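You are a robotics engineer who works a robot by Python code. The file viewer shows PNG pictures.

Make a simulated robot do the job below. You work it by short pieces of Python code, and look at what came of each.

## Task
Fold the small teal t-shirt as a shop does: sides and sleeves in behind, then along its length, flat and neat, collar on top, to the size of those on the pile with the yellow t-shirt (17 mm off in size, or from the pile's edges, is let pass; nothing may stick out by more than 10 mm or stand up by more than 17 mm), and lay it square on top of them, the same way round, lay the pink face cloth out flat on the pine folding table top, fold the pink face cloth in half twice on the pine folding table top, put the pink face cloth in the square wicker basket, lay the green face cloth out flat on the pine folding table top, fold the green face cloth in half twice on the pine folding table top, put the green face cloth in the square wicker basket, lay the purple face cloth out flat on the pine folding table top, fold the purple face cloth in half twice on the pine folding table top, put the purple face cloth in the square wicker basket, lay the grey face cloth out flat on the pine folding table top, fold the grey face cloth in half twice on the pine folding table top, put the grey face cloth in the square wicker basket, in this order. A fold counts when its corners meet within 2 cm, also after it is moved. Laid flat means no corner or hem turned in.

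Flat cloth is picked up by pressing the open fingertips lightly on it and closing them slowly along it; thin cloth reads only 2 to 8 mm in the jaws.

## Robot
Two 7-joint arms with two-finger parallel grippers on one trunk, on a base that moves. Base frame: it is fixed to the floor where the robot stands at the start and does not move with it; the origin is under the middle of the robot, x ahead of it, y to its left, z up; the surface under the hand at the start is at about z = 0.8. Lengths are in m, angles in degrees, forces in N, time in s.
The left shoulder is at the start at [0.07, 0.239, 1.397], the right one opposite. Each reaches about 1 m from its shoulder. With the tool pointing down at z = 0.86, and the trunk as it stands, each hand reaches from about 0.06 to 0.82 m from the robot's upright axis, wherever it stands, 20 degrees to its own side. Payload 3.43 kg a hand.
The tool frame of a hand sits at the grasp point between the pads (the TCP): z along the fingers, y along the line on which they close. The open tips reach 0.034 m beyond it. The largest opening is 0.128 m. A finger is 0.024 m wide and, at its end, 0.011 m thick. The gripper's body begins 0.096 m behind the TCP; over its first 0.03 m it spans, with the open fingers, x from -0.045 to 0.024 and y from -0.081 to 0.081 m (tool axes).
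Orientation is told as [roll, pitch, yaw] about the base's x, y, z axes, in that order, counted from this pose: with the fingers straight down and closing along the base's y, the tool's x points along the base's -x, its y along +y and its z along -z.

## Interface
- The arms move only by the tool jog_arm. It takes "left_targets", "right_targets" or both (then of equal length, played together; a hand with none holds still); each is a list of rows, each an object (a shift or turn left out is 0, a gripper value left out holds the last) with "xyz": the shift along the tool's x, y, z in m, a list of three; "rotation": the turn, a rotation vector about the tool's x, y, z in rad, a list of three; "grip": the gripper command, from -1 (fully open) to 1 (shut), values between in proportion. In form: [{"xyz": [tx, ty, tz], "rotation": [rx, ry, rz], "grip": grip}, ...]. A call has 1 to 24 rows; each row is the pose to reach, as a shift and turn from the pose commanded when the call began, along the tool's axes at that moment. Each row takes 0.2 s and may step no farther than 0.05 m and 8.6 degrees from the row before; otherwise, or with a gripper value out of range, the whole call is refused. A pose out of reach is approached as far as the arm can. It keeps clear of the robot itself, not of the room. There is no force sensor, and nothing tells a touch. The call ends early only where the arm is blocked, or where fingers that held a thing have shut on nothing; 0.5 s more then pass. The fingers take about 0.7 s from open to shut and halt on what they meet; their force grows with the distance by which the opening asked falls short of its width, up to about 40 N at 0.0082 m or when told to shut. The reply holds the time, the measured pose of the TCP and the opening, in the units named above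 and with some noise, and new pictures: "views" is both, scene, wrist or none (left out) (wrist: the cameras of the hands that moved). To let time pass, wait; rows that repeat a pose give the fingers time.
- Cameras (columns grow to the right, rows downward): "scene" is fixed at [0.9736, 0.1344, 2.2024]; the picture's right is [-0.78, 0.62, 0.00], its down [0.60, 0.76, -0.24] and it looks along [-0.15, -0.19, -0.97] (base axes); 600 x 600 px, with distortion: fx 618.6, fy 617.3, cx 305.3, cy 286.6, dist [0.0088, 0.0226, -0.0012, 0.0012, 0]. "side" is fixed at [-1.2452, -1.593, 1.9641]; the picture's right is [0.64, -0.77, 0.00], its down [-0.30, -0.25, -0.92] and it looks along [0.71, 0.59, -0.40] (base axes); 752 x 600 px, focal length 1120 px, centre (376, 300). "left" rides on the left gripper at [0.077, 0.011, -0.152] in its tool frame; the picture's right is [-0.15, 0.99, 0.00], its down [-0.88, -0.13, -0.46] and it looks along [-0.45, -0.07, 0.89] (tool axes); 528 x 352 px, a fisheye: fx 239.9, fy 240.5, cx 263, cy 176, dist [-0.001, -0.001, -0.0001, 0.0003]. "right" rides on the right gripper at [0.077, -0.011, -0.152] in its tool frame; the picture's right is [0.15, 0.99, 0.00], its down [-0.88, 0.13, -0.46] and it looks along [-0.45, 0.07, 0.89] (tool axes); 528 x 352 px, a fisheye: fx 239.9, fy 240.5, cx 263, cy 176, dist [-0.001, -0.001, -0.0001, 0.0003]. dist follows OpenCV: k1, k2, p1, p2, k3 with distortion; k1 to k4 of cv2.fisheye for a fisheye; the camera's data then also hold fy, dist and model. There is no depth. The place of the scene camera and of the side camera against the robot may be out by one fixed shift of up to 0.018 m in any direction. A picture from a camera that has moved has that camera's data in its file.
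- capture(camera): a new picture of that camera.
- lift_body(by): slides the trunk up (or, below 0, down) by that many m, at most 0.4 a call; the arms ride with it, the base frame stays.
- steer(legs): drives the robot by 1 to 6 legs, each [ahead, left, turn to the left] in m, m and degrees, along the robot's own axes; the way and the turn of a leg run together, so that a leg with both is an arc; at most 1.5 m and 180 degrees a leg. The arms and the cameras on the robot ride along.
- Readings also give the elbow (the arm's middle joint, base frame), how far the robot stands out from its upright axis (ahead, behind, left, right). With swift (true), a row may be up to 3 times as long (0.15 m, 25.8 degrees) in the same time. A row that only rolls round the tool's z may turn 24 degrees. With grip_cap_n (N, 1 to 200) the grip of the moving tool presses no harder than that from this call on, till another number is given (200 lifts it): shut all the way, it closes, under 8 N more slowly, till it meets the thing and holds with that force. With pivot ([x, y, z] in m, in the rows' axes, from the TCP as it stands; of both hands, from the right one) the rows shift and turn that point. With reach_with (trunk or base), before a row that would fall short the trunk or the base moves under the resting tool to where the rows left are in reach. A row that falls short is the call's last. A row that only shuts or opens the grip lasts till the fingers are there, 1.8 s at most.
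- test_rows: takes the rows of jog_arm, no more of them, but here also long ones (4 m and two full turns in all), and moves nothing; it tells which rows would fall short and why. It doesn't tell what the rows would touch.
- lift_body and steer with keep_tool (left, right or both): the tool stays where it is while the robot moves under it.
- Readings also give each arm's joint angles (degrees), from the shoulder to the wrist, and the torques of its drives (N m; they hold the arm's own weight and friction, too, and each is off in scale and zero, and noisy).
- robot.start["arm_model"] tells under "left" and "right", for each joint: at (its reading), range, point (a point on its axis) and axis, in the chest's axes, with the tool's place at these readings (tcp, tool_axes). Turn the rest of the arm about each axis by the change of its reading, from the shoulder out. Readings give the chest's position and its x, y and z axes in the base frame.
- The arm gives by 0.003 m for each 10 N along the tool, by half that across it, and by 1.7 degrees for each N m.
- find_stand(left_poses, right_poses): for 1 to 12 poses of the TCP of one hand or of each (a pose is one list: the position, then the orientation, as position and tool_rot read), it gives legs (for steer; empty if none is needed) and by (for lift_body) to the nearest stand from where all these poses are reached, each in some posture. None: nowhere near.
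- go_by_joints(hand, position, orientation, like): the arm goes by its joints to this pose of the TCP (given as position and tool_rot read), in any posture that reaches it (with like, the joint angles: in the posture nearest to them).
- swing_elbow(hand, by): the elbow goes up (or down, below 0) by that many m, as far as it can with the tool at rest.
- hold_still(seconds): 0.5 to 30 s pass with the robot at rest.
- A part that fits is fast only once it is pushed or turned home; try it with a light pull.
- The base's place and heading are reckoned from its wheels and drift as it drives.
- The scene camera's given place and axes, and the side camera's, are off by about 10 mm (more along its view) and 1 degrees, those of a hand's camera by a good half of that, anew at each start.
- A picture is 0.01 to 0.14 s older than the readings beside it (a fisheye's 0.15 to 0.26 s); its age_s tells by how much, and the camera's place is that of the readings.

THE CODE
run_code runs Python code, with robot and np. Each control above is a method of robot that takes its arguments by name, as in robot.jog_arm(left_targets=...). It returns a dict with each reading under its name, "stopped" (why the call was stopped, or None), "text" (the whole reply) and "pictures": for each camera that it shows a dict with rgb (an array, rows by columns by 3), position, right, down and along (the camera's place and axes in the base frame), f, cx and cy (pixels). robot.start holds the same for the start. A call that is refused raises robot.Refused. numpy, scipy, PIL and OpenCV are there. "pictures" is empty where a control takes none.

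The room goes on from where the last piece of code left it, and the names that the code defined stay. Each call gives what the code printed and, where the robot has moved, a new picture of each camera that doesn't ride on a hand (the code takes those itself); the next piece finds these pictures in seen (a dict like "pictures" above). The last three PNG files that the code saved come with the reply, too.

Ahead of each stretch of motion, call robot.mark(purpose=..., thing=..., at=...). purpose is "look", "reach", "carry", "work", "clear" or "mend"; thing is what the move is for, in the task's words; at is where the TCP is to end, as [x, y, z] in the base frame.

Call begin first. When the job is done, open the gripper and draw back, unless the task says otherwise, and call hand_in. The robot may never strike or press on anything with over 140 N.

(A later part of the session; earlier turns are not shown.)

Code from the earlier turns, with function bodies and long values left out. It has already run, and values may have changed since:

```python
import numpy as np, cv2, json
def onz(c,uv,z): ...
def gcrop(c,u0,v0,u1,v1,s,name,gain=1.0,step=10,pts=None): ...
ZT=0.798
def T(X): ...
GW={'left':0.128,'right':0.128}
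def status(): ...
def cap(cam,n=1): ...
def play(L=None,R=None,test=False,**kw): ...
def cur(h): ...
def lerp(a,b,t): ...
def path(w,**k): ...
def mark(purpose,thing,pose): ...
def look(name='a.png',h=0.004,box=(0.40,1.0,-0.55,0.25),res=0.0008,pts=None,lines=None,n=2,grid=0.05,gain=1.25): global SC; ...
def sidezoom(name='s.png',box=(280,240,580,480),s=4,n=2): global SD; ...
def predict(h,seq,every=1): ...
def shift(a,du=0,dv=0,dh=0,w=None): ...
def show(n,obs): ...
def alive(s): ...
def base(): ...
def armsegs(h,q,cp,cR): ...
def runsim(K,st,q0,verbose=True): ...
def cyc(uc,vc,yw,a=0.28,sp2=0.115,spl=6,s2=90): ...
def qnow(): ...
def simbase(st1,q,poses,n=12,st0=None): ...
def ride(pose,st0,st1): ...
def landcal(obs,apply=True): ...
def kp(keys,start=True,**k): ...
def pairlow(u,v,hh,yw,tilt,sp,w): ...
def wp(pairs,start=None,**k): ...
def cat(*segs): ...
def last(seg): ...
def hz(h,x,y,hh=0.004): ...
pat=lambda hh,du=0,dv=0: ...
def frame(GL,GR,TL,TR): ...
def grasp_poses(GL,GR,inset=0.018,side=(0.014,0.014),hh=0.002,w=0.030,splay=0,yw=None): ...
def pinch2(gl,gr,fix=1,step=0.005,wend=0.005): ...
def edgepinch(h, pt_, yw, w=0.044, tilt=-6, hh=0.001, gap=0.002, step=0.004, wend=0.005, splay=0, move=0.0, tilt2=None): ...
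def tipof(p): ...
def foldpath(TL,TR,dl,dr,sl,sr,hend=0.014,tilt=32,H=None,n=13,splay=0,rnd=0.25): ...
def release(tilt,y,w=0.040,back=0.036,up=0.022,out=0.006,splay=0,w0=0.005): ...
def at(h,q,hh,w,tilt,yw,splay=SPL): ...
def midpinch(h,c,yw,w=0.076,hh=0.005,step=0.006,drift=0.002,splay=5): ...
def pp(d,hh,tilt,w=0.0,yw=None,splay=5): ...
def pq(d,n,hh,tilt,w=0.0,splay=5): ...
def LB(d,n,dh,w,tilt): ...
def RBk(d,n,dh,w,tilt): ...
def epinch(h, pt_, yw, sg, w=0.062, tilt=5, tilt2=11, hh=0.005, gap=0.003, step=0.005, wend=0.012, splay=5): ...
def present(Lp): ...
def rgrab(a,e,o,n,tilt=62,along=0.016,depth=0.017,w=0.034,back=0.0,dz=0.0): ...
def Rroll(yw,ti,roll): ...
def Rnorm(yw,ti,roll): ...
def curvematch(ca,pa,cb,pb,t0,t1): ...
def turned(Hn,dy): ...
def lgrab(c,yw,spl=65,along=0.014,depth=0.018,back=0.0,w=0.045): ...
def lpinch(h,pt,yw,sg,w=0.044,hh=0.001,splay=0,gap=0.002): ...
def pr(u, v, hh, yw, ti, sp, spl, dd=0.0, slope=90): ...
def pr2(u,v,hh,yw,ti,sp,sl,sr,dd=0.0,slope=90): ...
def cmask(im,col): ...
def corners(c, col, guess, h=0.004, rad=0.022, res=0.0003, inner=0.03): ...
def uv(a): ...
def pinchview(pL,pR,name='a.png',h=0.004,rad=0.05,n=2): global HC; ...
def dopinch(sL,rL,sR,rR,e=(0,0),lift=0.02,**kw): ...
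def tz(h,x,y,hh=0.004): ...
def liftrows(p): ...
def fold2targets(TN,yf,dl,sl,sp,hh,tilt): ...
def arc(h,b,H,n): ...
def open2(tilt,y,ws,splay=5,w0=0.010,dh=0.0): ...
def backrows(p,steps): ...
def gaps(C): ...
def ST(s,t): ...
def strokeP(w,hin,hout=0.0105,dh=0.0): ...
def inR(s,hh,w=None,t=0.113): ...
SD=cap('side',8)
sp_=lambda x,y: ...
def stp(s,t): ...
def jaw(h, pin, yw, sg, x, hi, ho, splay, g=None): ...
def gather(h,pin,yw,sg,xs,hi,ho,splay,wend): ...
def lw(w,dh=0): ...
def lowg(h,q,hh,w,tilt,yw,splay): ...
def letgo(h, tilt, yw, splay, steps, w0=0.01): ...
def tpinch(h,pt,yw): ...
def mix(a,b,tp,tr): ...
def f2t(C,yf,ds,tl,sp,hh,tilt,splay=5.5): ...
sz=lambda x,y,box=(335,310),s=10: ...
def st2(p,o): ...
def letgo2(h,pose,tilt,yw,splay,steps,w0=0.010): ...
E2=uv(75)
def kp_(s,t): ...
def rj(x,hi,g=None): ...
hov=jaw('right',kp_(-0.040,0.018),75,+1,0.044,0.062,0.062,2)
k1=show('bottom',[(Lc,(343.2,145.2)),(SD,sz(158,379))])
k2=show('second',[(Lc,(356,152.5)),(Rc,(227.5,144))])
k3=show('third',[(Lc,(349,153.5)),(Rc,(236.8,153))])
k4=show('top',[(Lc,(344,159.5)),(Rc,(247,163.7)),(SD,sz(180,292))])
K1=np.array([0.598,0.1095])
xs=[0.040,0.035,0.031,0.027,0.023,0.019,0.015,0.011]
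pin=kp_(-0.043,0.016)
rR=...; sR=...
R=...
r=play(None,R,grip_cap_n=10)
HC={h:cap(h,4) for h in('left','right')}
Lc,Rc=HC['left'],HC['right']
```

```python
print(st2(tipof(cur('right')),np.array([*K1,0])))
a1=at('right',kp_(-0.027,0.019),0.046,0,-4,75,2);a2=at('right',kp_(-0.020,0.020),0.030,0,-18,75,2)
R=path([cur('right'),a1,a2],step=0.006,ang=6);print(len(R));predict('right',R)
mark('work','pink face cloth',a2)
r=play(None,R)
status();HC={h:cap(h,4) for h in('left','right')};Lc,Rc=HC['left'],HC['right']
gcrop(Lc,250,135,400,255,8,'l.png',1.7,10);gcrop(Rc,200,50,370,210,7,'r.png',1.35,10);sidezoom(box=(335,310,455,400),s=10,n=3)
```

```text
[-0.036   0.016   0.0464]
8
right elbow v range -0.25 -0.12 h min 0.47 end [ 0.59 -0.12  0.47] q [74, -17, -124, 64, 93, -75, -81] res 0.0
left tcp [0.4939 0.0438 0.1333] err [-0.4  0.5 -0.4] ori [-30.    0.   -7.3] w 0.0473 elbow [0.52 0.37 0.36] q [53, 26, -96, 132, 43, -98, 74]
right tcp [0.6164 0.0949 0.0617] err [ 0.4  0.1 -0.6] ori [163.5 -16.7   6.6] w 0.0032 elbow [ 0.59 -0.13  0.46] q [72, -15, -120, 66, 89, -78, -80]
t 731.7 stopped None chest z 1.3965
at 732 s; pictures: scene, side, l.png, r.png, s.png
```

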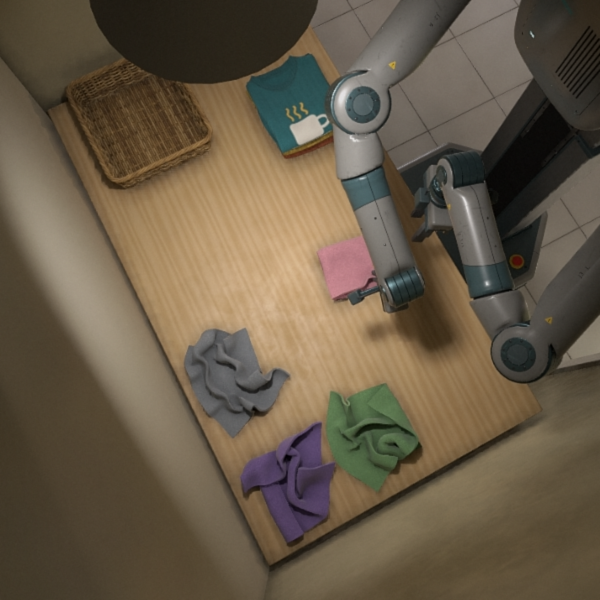

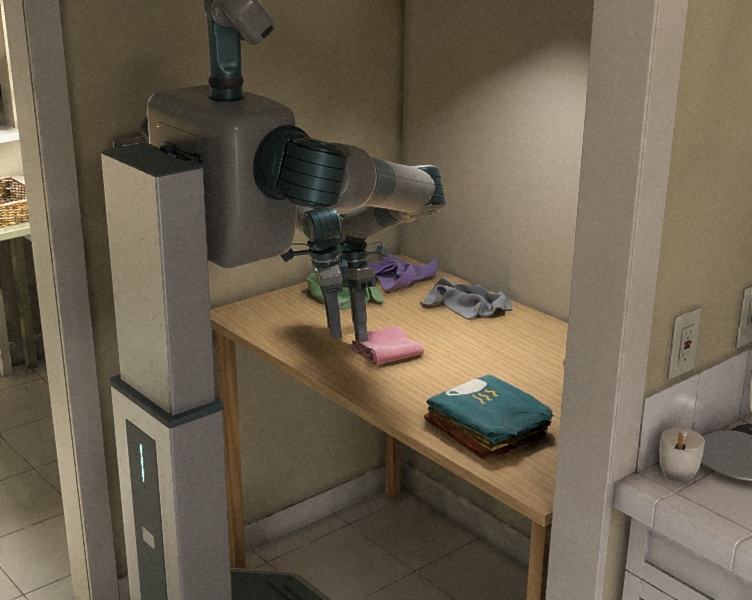

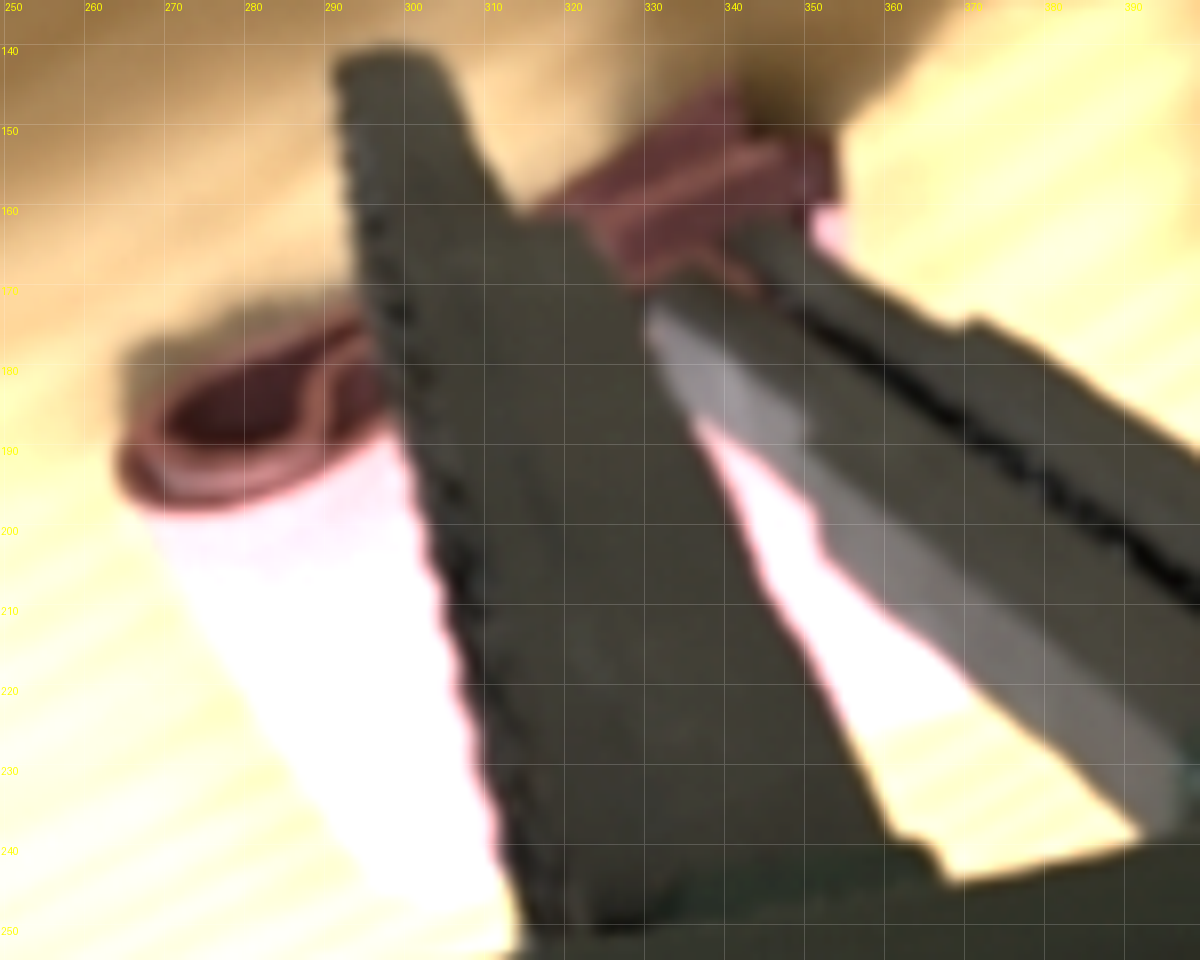

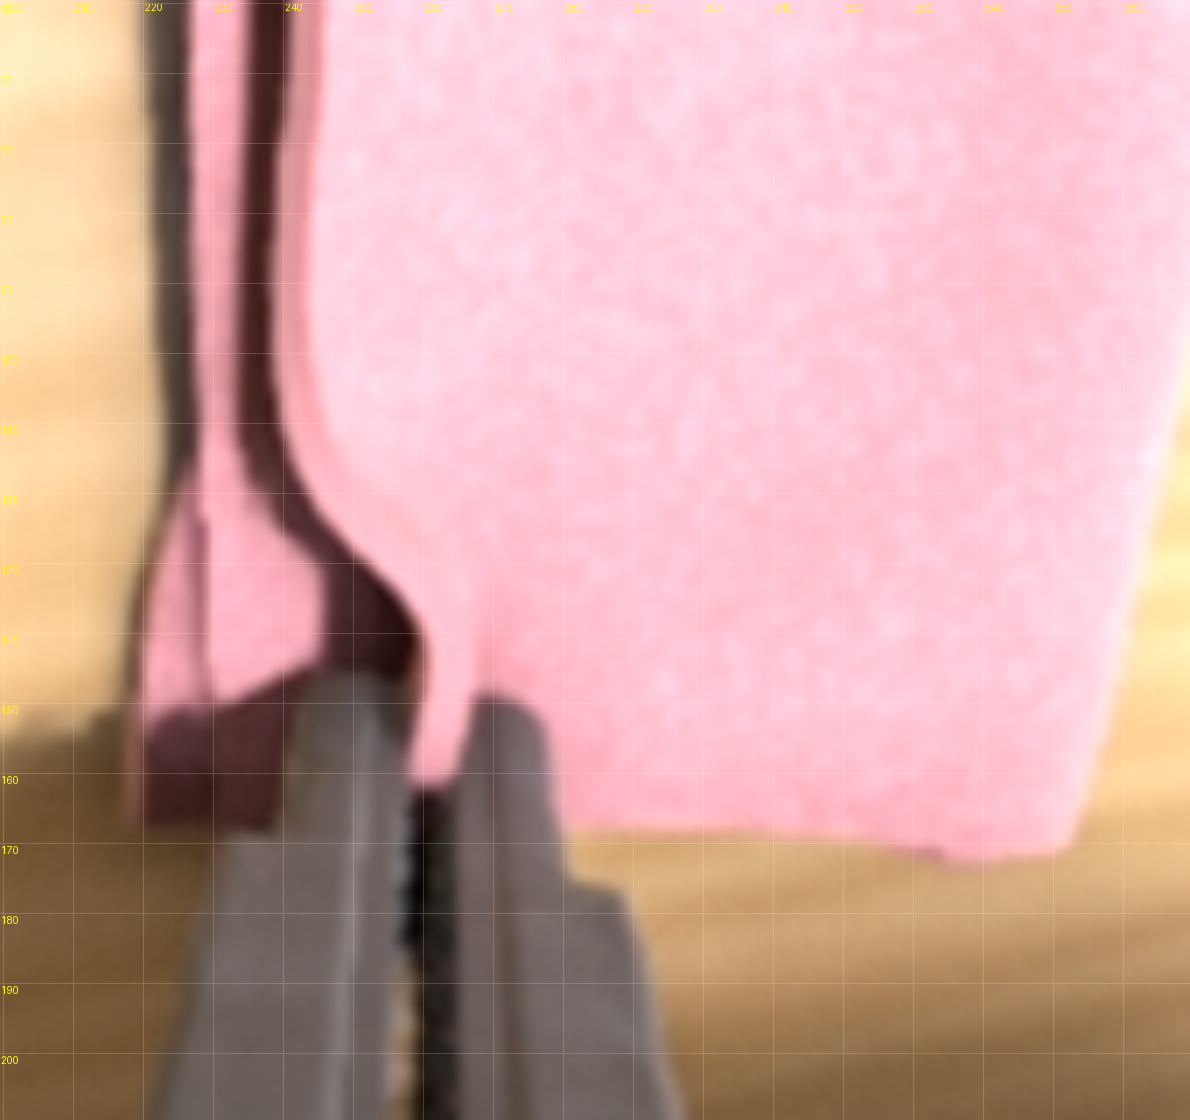

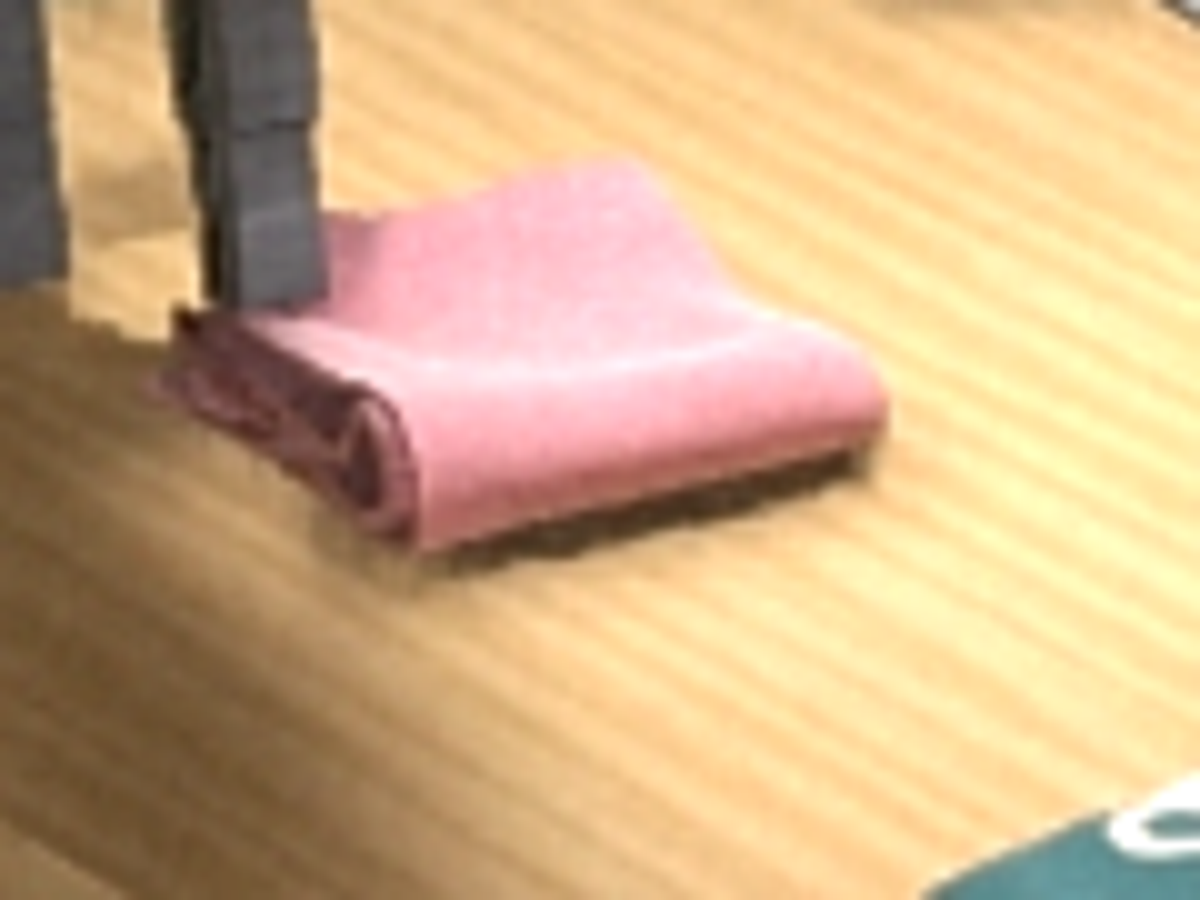

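```python
a3=at('right',kp_(-0.019,0.020),0.0235,0,-18,75,2)
st=[(0.0,0.0,0.014,-18),(0.0,0.001,0.028,-18),(0.003,0.002,0.038,-18),(0.014,0.004,0.040,-16),(0.028,0.009,0.040,-13),(0.036,0.022,0.042,-9),(0.036,0.042,0.046,-4)]
R=[a3,a3]+letgo2('right',a3,-18,75,2,st,w0=0.004);predict('right',R)
mark('clear','pink face cloth',R[-1])
r=play(None,R)
status();HC={h:cap(h,4) for h in('left','right')};Lc,Rc=HC['left'],HC['right']
gcrop(Lc,250,130,380,215,10,'l.png',1.5,10);gcrop(Rc,220,50,390,210,7,'r.png',1.35,10);sidezoom(box=(335,310,455,400),s=10,n=3)
```

```text
right elbow v range -0.18 -0.12 h min 0.45 end [ 0.61 -0.18  0.49] q [77, -7, -116, 81, 83, -67, -73] res 0.0002
left tcp [0.4939 0.0441 0.1332] err [-0.3  0.8 -0.5] ori [-30.    0.   -7.3] w 0.0473 elbow [0.52 0.37 0.36] q [53, 26, -96, 132, 43, -98, 74]
right tcp [0.618  0.1031 0.1002] err [-0.   0.7 -0.2] ori [164.7  -3.6   3. ] w 0.0458 elbow [ 0.61 -0.19  0.47] q [75, -6, -113, 82, 80, -71, -72]
t 734.3 stopped None chest z 1.3958
at 734 s; pictures: scene, side, l.png, r.png, s.png
```

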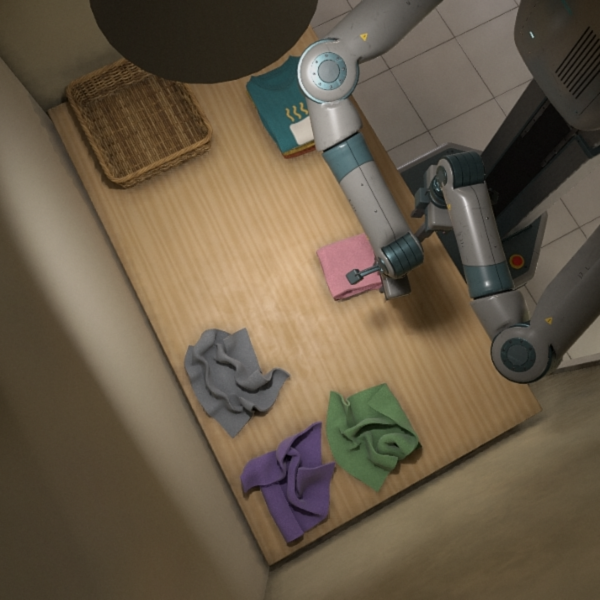

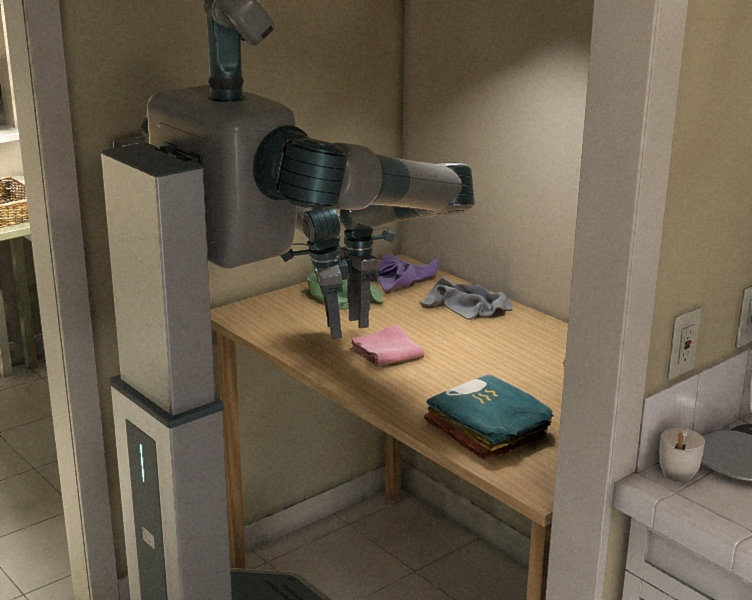

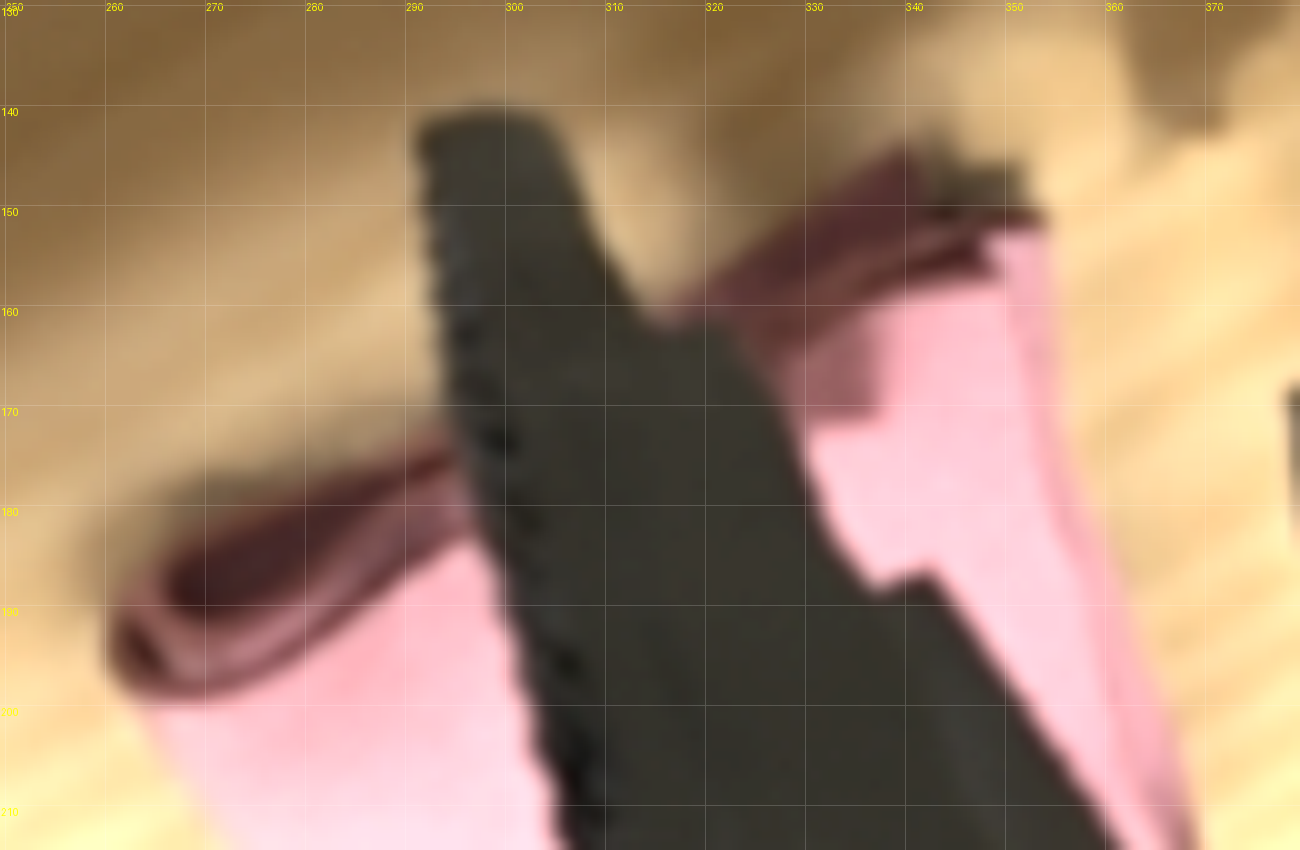

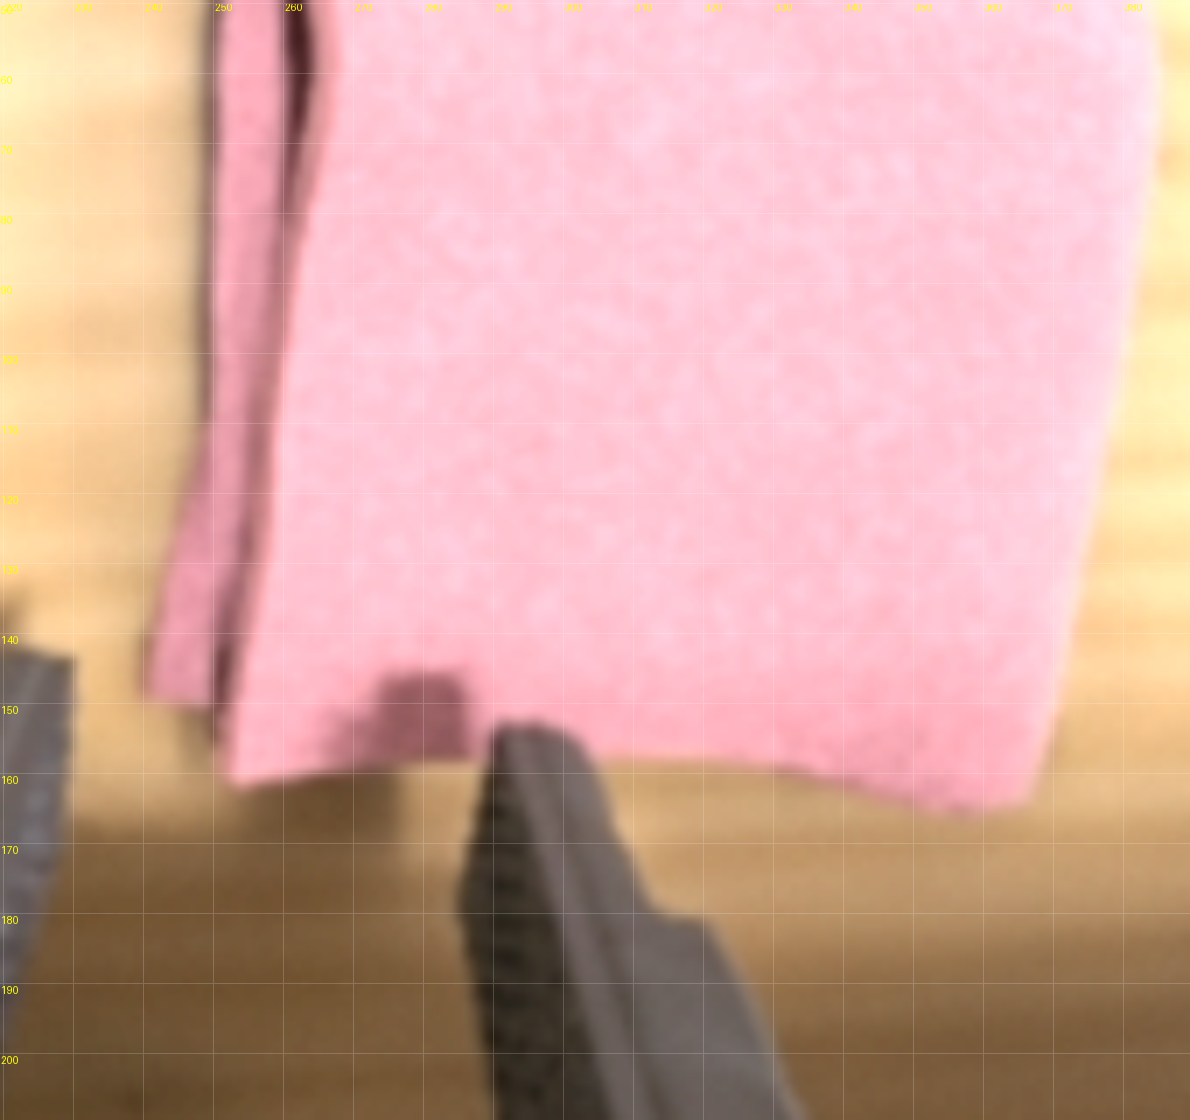

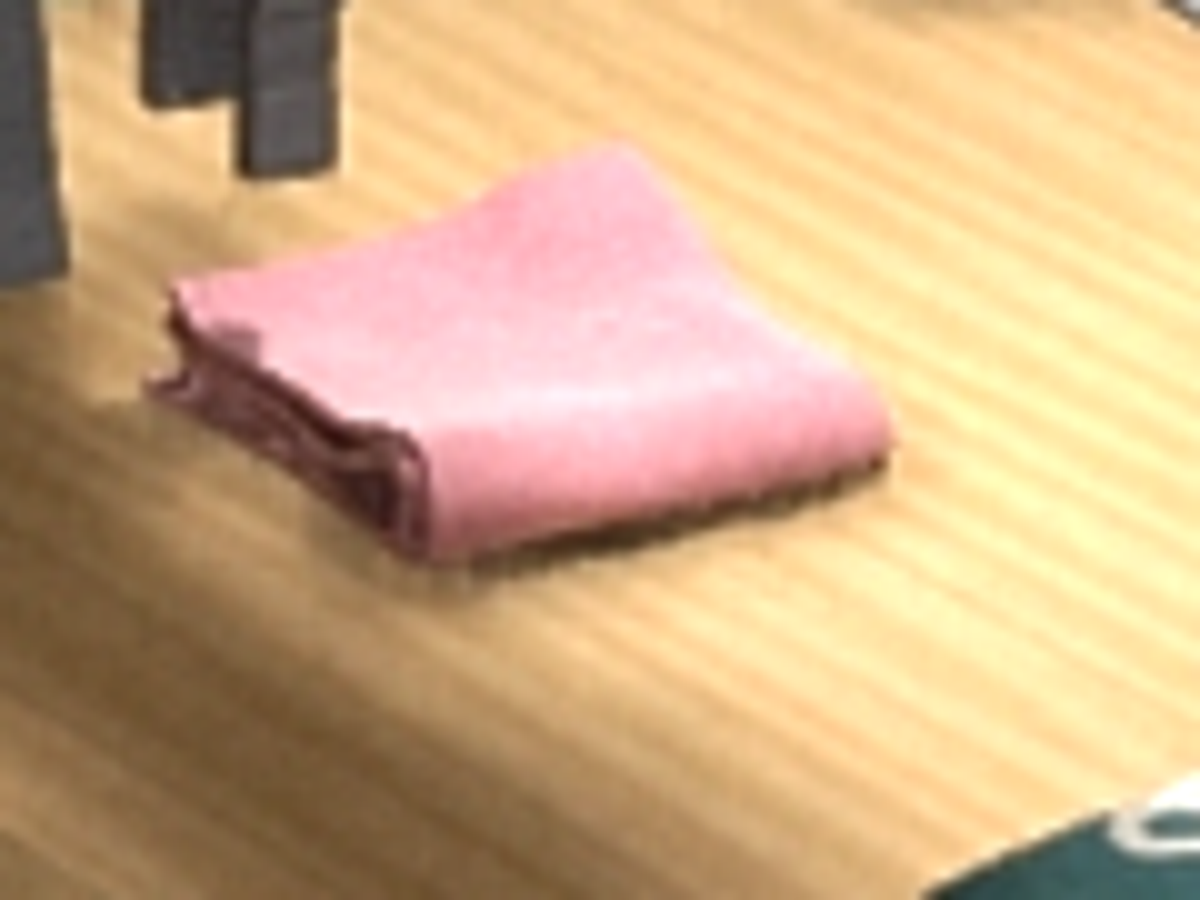

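```python
k1=show('bottom',[(Lc,(340.5,143.5)),(SD,sz(143,387))]);print(T(onz(Lc,(340.5,143.5),ZT+0.003)[0]))
k2=show('second',[(Lc,(354,151)),(Rc,(239.5,150))])
k3=show('third',[(Lc,(347,152.5)),(Rc,(249.5,156.5))])
k4=show('top',[(Lc,(349.7,157.3)),(Rc,(252,162)),(SD,sz(174,287))])
gaps({'k1':k1,'k2':k2,'k3':k3,'k4':k4})
for n,p in(('k2',k2),('k3',k3),('k4',k4)): print(n,st2(p,k1))
look('a.png',0.01,(0.45,1.12,-0.68,0.2),0.0008)
```

```text
bottom [0.5923 0.1083 0.0032] [0.0013 0.0013]
[0.59382192 0.1079652  0.003     ]
second [0.6066 0.1164 0.0162] [0.0006 0.0006]
third [0.5997 0.1073 0.0197] [0.0006 0.0006]
top [0.5989 0.1057 0.0296] [0.002  0.0012 0.0014]
k1 k2 xy 16.5 3d 21.0 | k1 k3 xy 7.5 3d 18.1 | k1 k4 xy 7.2 3d 27.4 | k2 k3 xy 11.5 3d 12.0 | k2 k4 xy 13.2 3d 18.8 | k3 k4 xy 1.8 3d 10.1 | 
k2 [0.0115 0.0118 0.0162]
k3 [0.0009 0.0074 0.0197]
k4 [-0.0008  0.0071  0.0296]
at 734 s; pictures: a.png
```

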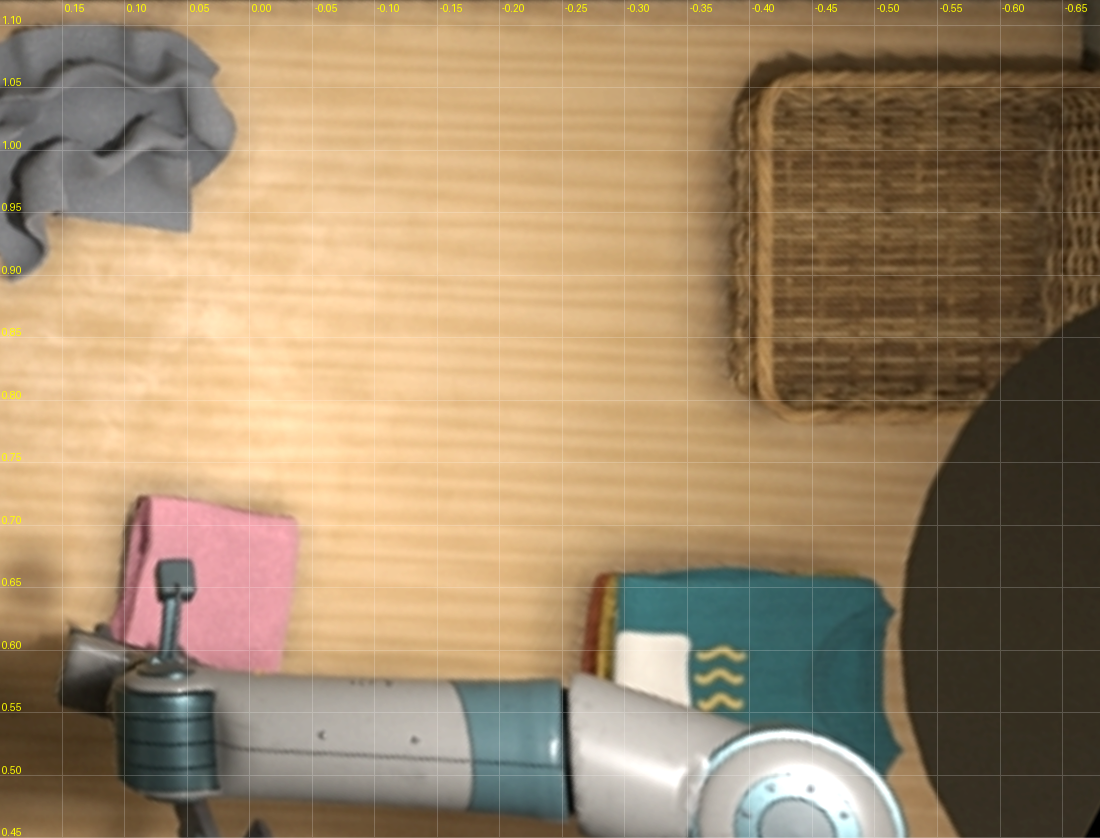

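```python
def bk(u,v,hh,ti,spl,yw=90,w=0.0): return at('right',(u,v),hh,w,ti,yw,spl)
for st_ in [(0.134,-0.025,0),(0.134,-0.025,-20),(0.22,-0.04,0),(0.22,-0.04,-15),(0.24,-0.12,0),(0.24,-0.12,-10),(0.22,-0.20,0)]:
    print('stand',st_)
    q0=qnow()
    runsim([('mid',(None,bk(0.75,-0.2,0.25,-5,0))),('above',(None,bk(0.865,-0.59,0.24,-11,-5))),('touch',(None,bk(0.865,-0.60,0.11,-11,-5))),('rel',(None,bk(0.865,-0.52,0.02,-11,-3))),('off',(None,bk(0.865,-0.47,0.04,-11,-3)))],st_,q0)
```

```text
stand (0.134, -0.025, 0)
mid    | r el [ 0.59 -0.45  0.62] q [95, 30, -111, 97, 90, -76, -114]  gap 0.281
above  | r el [ 0.52 -0.56  0.6 ] q [92, 47, -113, 59, 91, -70, -167]  gap 0.345
touch  | r el [ 0.53 -0.53  0.52] q [77, 42, -109, 46, 90, -60, -172] RES 0.002 gap 0.343
rel    | r el [ 0.56 -0.46  0.46] q [69, 31, -109, 36, 91, -57, -169]  gap 0.322
off    | r el [ 0.56 -0.46  0.48] q [73, 32, -112, 48, 87, -59, -158]  gap 0.326
stand (0.134, -0.025, -20)
mid    | r el [ 0.52 -0.41  0.6 ] q [91, 3, -106, 76, 92, -79, -127]  gap 0.217
above  | r el [ 0.48 -0.5   0.59] q [90, 15, -117, 39, 97, -67, -172] RES 0.032 gap 0.303
touch  | r el [ 0.48 -0.48  0.51] q [79, 13, -117, 32, 93, -57, -172] RES 0.048 gap 0.275
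rel    | r el [ 0.5  -0.41  0.45] q [71, 4, -118, 22, 94, -54, -172] RES 0.049 gap 0.217
off    | r el [ 0.51 -0.38  0.45] q [71, 0, -112, 20, 90, -59, -172] RES 0.032 gap 0.196
stand (0.22, -0.04, 0)
mid    | r el [ 0.67 -0.48  0.63] q [97, 32, -113, 114, 87, -75, -99]  gap 0.208
above  | r el [ 0.54 -0.63  0.62] q [98, 59, -119, 84, 84, -69, -153]  gap 0.345
touch  | r el [ 0.56 -0.61  0.56] q [85, 54, -120, 74, 83, -56, -154]  gap 0.345
rel    | r el [ 0.61 -0.55  0.5 ] q [76, 43, -121, 69, 81, -52, -145]  gap 0.344
off    | r el [ 0.62 -0.54  0.52] q [79, 42, -121, 75, 78, -55, -137]  gap 0.343
stand (0.22, -0.04, -15)
mid    | r el [ 0.62 -0.47  0.62] q [94, 14, -108, 101, 89, -77, -108]  gap 0.148
above  | r el [ 0.52 -0.6   0.6 ] q [92, 35, -112, 69, 87, -70, -160]  gap 0.342
touch  | r el [ 0.54 -0.57  0.53] q [81, 31, -113, 57, 85, -60, -163]  gap 0.329
rel    | r el [ 0.57 -0.51  0.47] q [73, 21, -114, 50, 84, -57, -158]  gap 0.295
off    | r el [ 0.58 -0.51  0.48] q [76, 20, -115, 58, 82, -60, -149]  gap 0.295
stand (0.24, -0.12, 0)
mid    | r el [ 0.72 -0.5   0.63] q [95, 23, -110, 113, 88, -77, -90]  gap 0.141
above  | r el [ 0.57 -0.7   0.63] q [99, 56, -119, 95, 81, -72, -140]  gap 0.345
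touch  | r el [ 0.59 -0.68  0.56] q [86, 52, -121, 86, 76, -59, -138]  gap 0.345
rel    | r el [ 0.64 -0.62  0.51] q [77, 41, -121, 79, 74, -55, -130]  gap 0.341
off    | r el [ 0.66 -0.6   0.51] q [79, 38, -121, 83, 73, -59, -124]  gap 0.339
stand (0.24, -0.12, -10)
mid    | r el [ 0.68 -0.49  0.62] q [94, 11, -108, 105, 89, -78, -97]  gap 0.107
above  | r el [ 0.56 -0.68  0.62] q [95, 41, -115, 86, 83, -72, -143]  gap 0.345
touch  | r el [ 0.57 -0.66  0.55] q [84, 38, -117, 77, 78, -61, -144]  gap 0.341
rel    | r el [ 0.61 -0.6   0.48] q [75, 27, -118, 69, 77, -58, -138]  gap 0.315
off    | r el [ 0.63 -0.58  0.5 ] q [77, 24, -117, 73, 76, -61, -132]  gap 0.310
stand (0.22, -0.2, 0)
mid    | r el [ 0.72 -0.5   0.62] q [93, 12, -107, 102, 90, -78, -90]  gap 0.125
above  | r el [ 0.6  -0.74  0.62] q [97, 48, -116, 95, 81, -74, -131]  gap 0.345
touch  | r el [ 0.61 -0.72  0.56] q [85, 45, -119, 86, 75, -62, -131]  gap 0.345
rel    | r el [ 0.65 -0.65  0.49] q [76, 33, -119, 77, 74, -59, -125]  gap 0.329
off    | r el [ 0.67 -0.62  0.5 ] q [77, 29, -118, 79, 74, -62, -120]  gap 0.319
at 734 s; pictures: none, as the robot has not moved
```

```python
K1=np.array([0.593,0.108]);YP=83;E2=uv(YP);T2=uv(YP-90)
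print([ (np.round([(p[:2]-K1)@E2,(p[:2]-K1)@T2],4)) for p in(k2,k3,k4)])
for px in [(243,130),(249,110),(250,80),(250,55)]: print(px,st2(T(onz(Rc,px,ZT+0.014)[0]),np.array([*K1,0])))
xs=[0.068,0.063,0.058,0.053,0.048,0.043,0.038,0.033,0.028,0.024]
hi=[0.0108,0.0108,0.0108,0.0108,0.011,0.0113,0.0118,0.0124,0.013,0.0138]
tl=[7.5,8,8.7,9.4,10,10.5,11,11,11,11]
ho=[a-x*np.sin(np.radians(t)) for a,x,t in zip(hi,xs,tl)]
pin=kp_(-0.052,0.040)
sR,rR=gather('right',pin,YP,+1,xs,hi,ho,0,0.018)
up=[shift(rR[-1],dh=0.003),shift(rR[-1],dh=0.005),shift(rR[-1],*(-E2*0.004),0.016),shift(rR[-1],*(-E2*0.012),0.036)]
R=path([cur('right'),shift(mix(cur('right'),sR,0.9,0.9),dh=0.03),shift(sR,dh=0.014),sR],step=0.014)+rR+up
print(len(R));predict('right',R);runsim([('s',(cur('left'),sR)),('e',(cur('left'),up[-1]))],base(),qnow())
```

```text
[array([0.01  , 0.0125]), array([0.0001, 0.0067]), array([-0.0016,  0.0061])]
(243, 130) [0.0056 0.0328 0.014 ]
(249, 110) [-0.0004  0.0528  0.014 ]
(250, 80) [-0.0013  0.0816  0.014 ]
(250, 55) [-0.0012  0.1049  0.014 ]
21
right elbow v range -0.2 -0.17 h min 0.44 end [ 0.61 -0.2   0.47] q [75, -5, -117, 81, 80, -73, -81] res 0.0002
s      | l el [0.52 0.37 0.36] q [53, 26, -96, 130, 44, -97, 73]  | r el [ 0.59 -0.17  0.44] q [70, -9, -118, 71, 78, -69, -85]  gap 0.059
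e      | l el [0.52 0.37 0.36] q [53, 26, -96, 130, 44, -97, 73]  | r el [ 0.61 -0.2   0.48] q [75, -5, -118, 80, 80, -73, -82]  gap 0.066
at 734 s; pictures: none, as the robot has not moved
```

```python
mark('reach','pink face cloth',rR[-1])
r=play(None,R,grip_cap_n=9)
if r['stopped']: GW['right']=0.0
status();HC={h:cap(h,4) for h in('left','right')};Lc,Rc=HC['left'],HC['right']
gcrop(Lc,250,130,380,250,9,'l.png',1.7,10);gcrop(Rc,200,40,390,220,6,'r.png',1.35,10);sidezoom(box=(335,310,455,400),s=10,n=3)
```

```text
left tcp [0.4938 0.0436 0.1333] err [-0.4  0.3 -0.4] ori [-30.    0.   -7.3] w 0.0473 elbow [0.52 0.37 0.36] q [53, 26, -96, 132, 43, -98, 74]
right tcp [0.6264 0.0549 0.0813] err [-0.4  0.1 -0.2] ori [172.8 -11.    1.3] w 0.0186 elbow [ 0.61 -0.2   0.48] q [76, -5, -118, 82, 80, -73, -80]
t 739.1 stopped None chest z 1.396
at 739 s; pictures: scene, side, l.png, r.png, s.png
```

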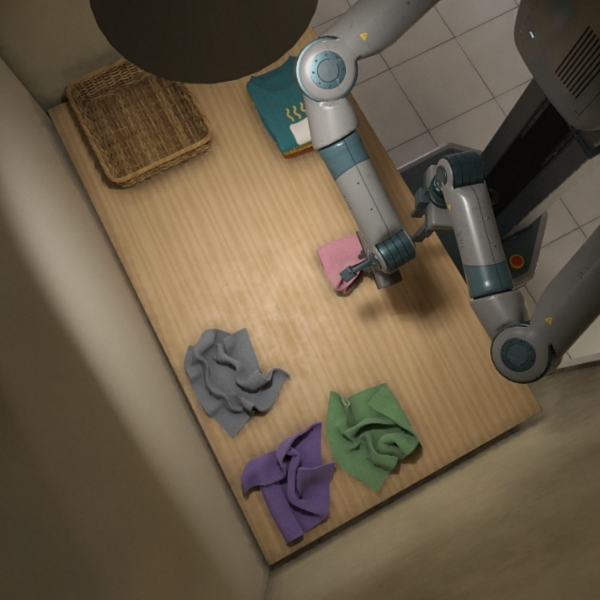

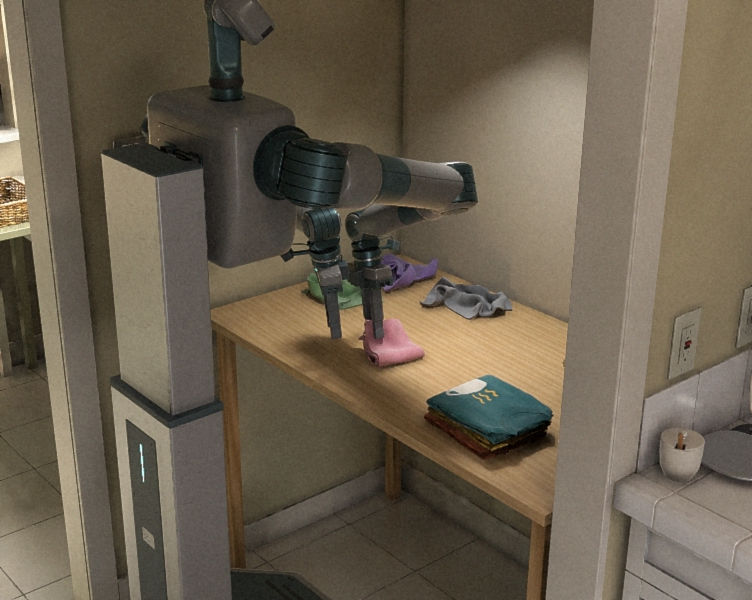

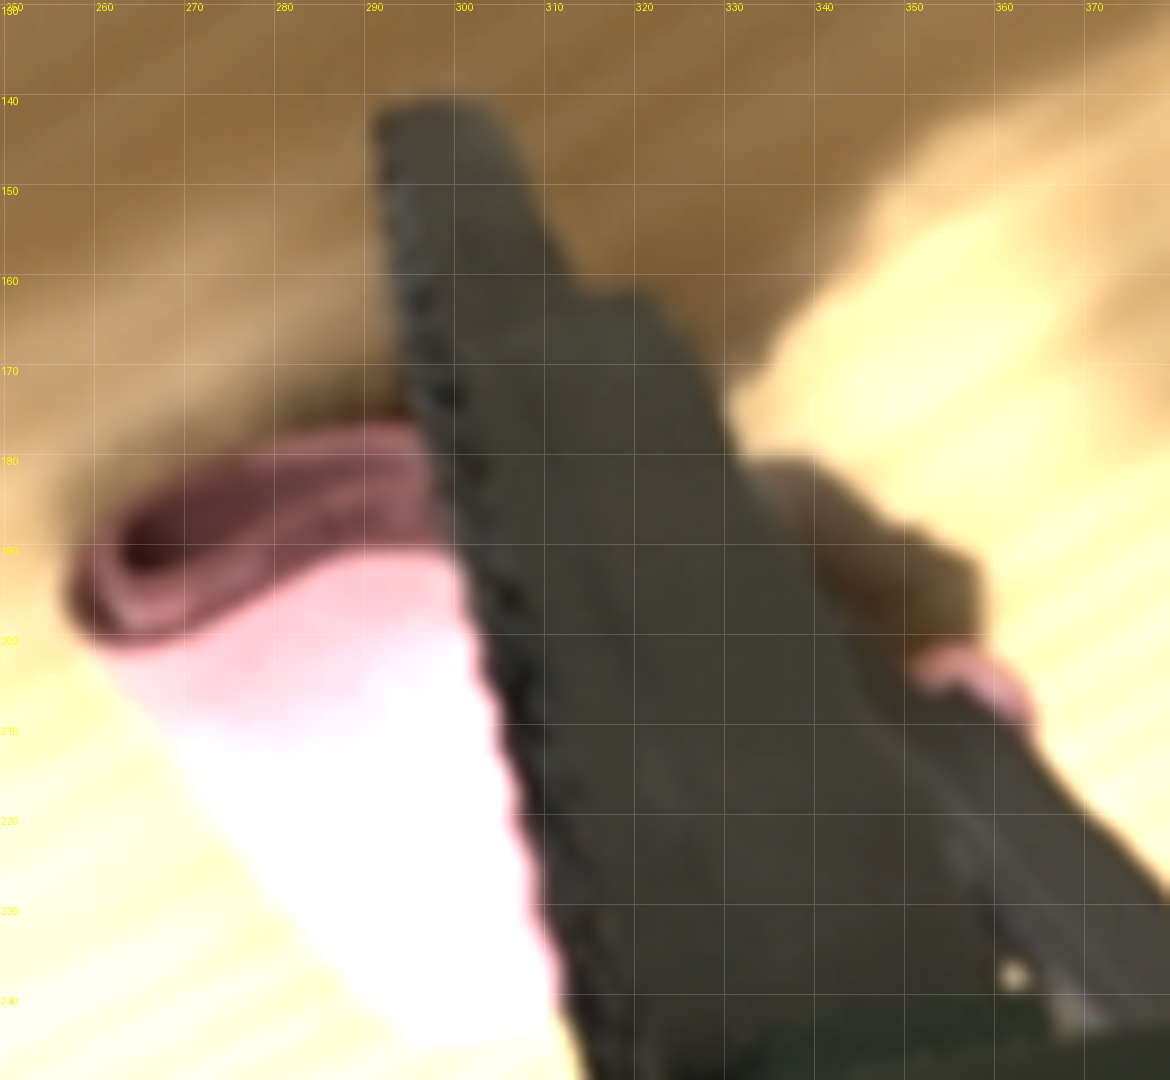

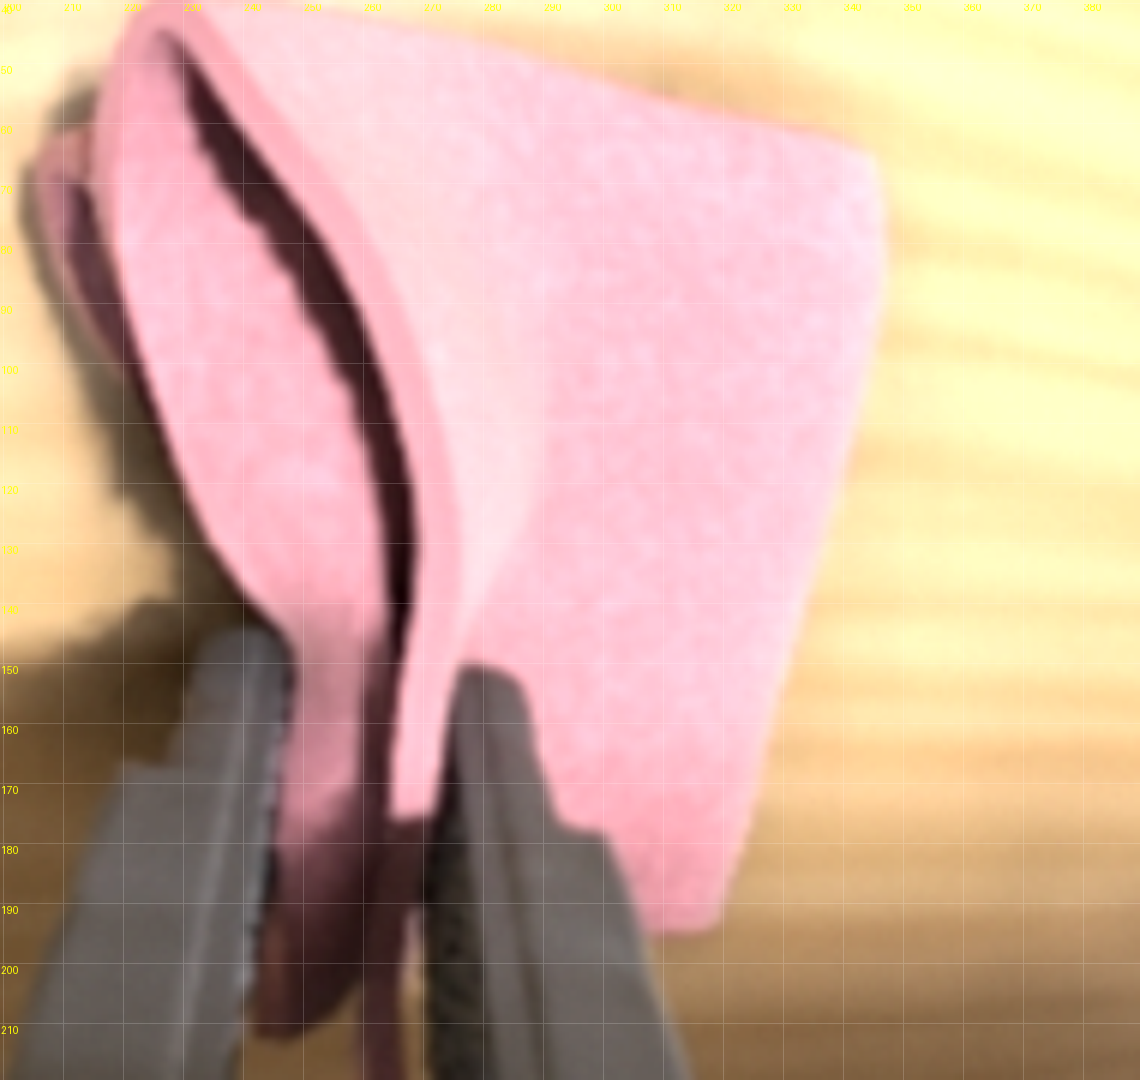

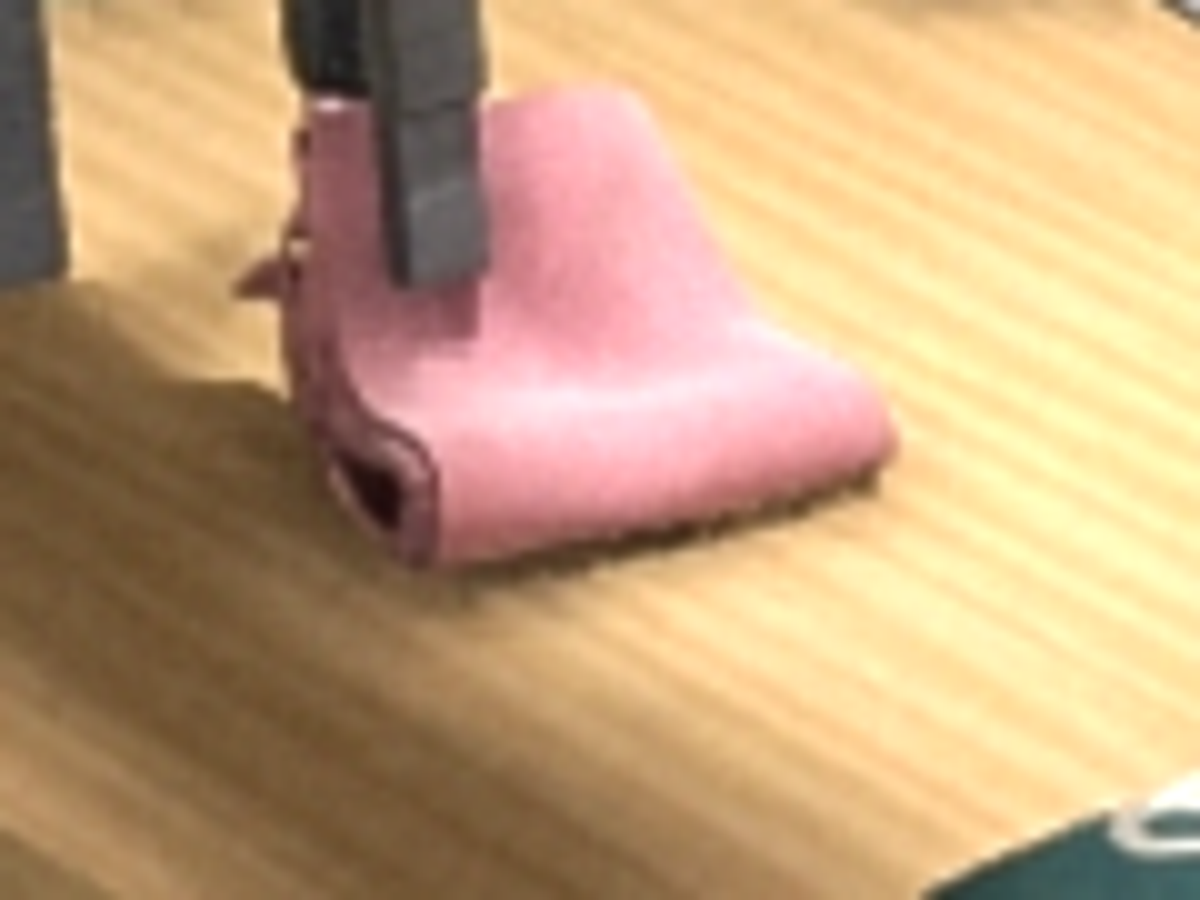

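```python
t0=tipof(cur('right'))
P=[cur('right'),at('right',t0[:2]+np.array([0.0,-0.03]),0.12,0,-9,83,0),at('right',(0.74,-0.18),0.225,0,-6,83,-2),at('right',(0.845,-0.44),0.232,0,-6,85,-4),at('right',(0.862,-0.555),0.225,0,-8,86,-4),at('right',(0.864,-0.565),0.165,0,-10,86,-4)]
R=path(P,step=0.042);print(len(R));print(np.array([tipof(p) for p in R]).round(3));E=predict('right',R);play(None,R,test=True)
```

```text
20
[[ 0.626  0.041  0.066]
 [ 0.63   0.022  0.101]
 [ 0.642 -0.006  0.127]
 [ 0.658 -0.036  0.147]
 [ 0.675 -0.067  0.165]
 [ 0.693 -0.099  0.182]
 [ 0.711 -0.132  0.196]
 [ 0.729 -0.167  0.207]
 [ 0.746 -0.202  0.216]
 [ 0.762 -0.238  0.223]
 [ 0.778 -0.275  0.227]
 [ 0.793 -0.312  0.229]
 [ 0.808 -0.349  0.229]
 [ 0.822 -0.387  0.23 ]
 [ 0.835 -0.425  0.23 ]
 [ 0.846 -0.464  0.23 ]
 [ 0.854 -0.504  0.228]
 [ 0.86  -0.542  0.218]
 [ 0.863 -0.562  0.185]
 [ 0.864 -0.565  0.165]]
right elbow v range -0.55 -0.21 h min 0.49 end [ 0.54 -0.53  0.56] q [86, 43, -114, 55, 92, -65, -162] res 0.0
test 20 rows: every row is in reach
at 739 s; pictures: scene, side
```

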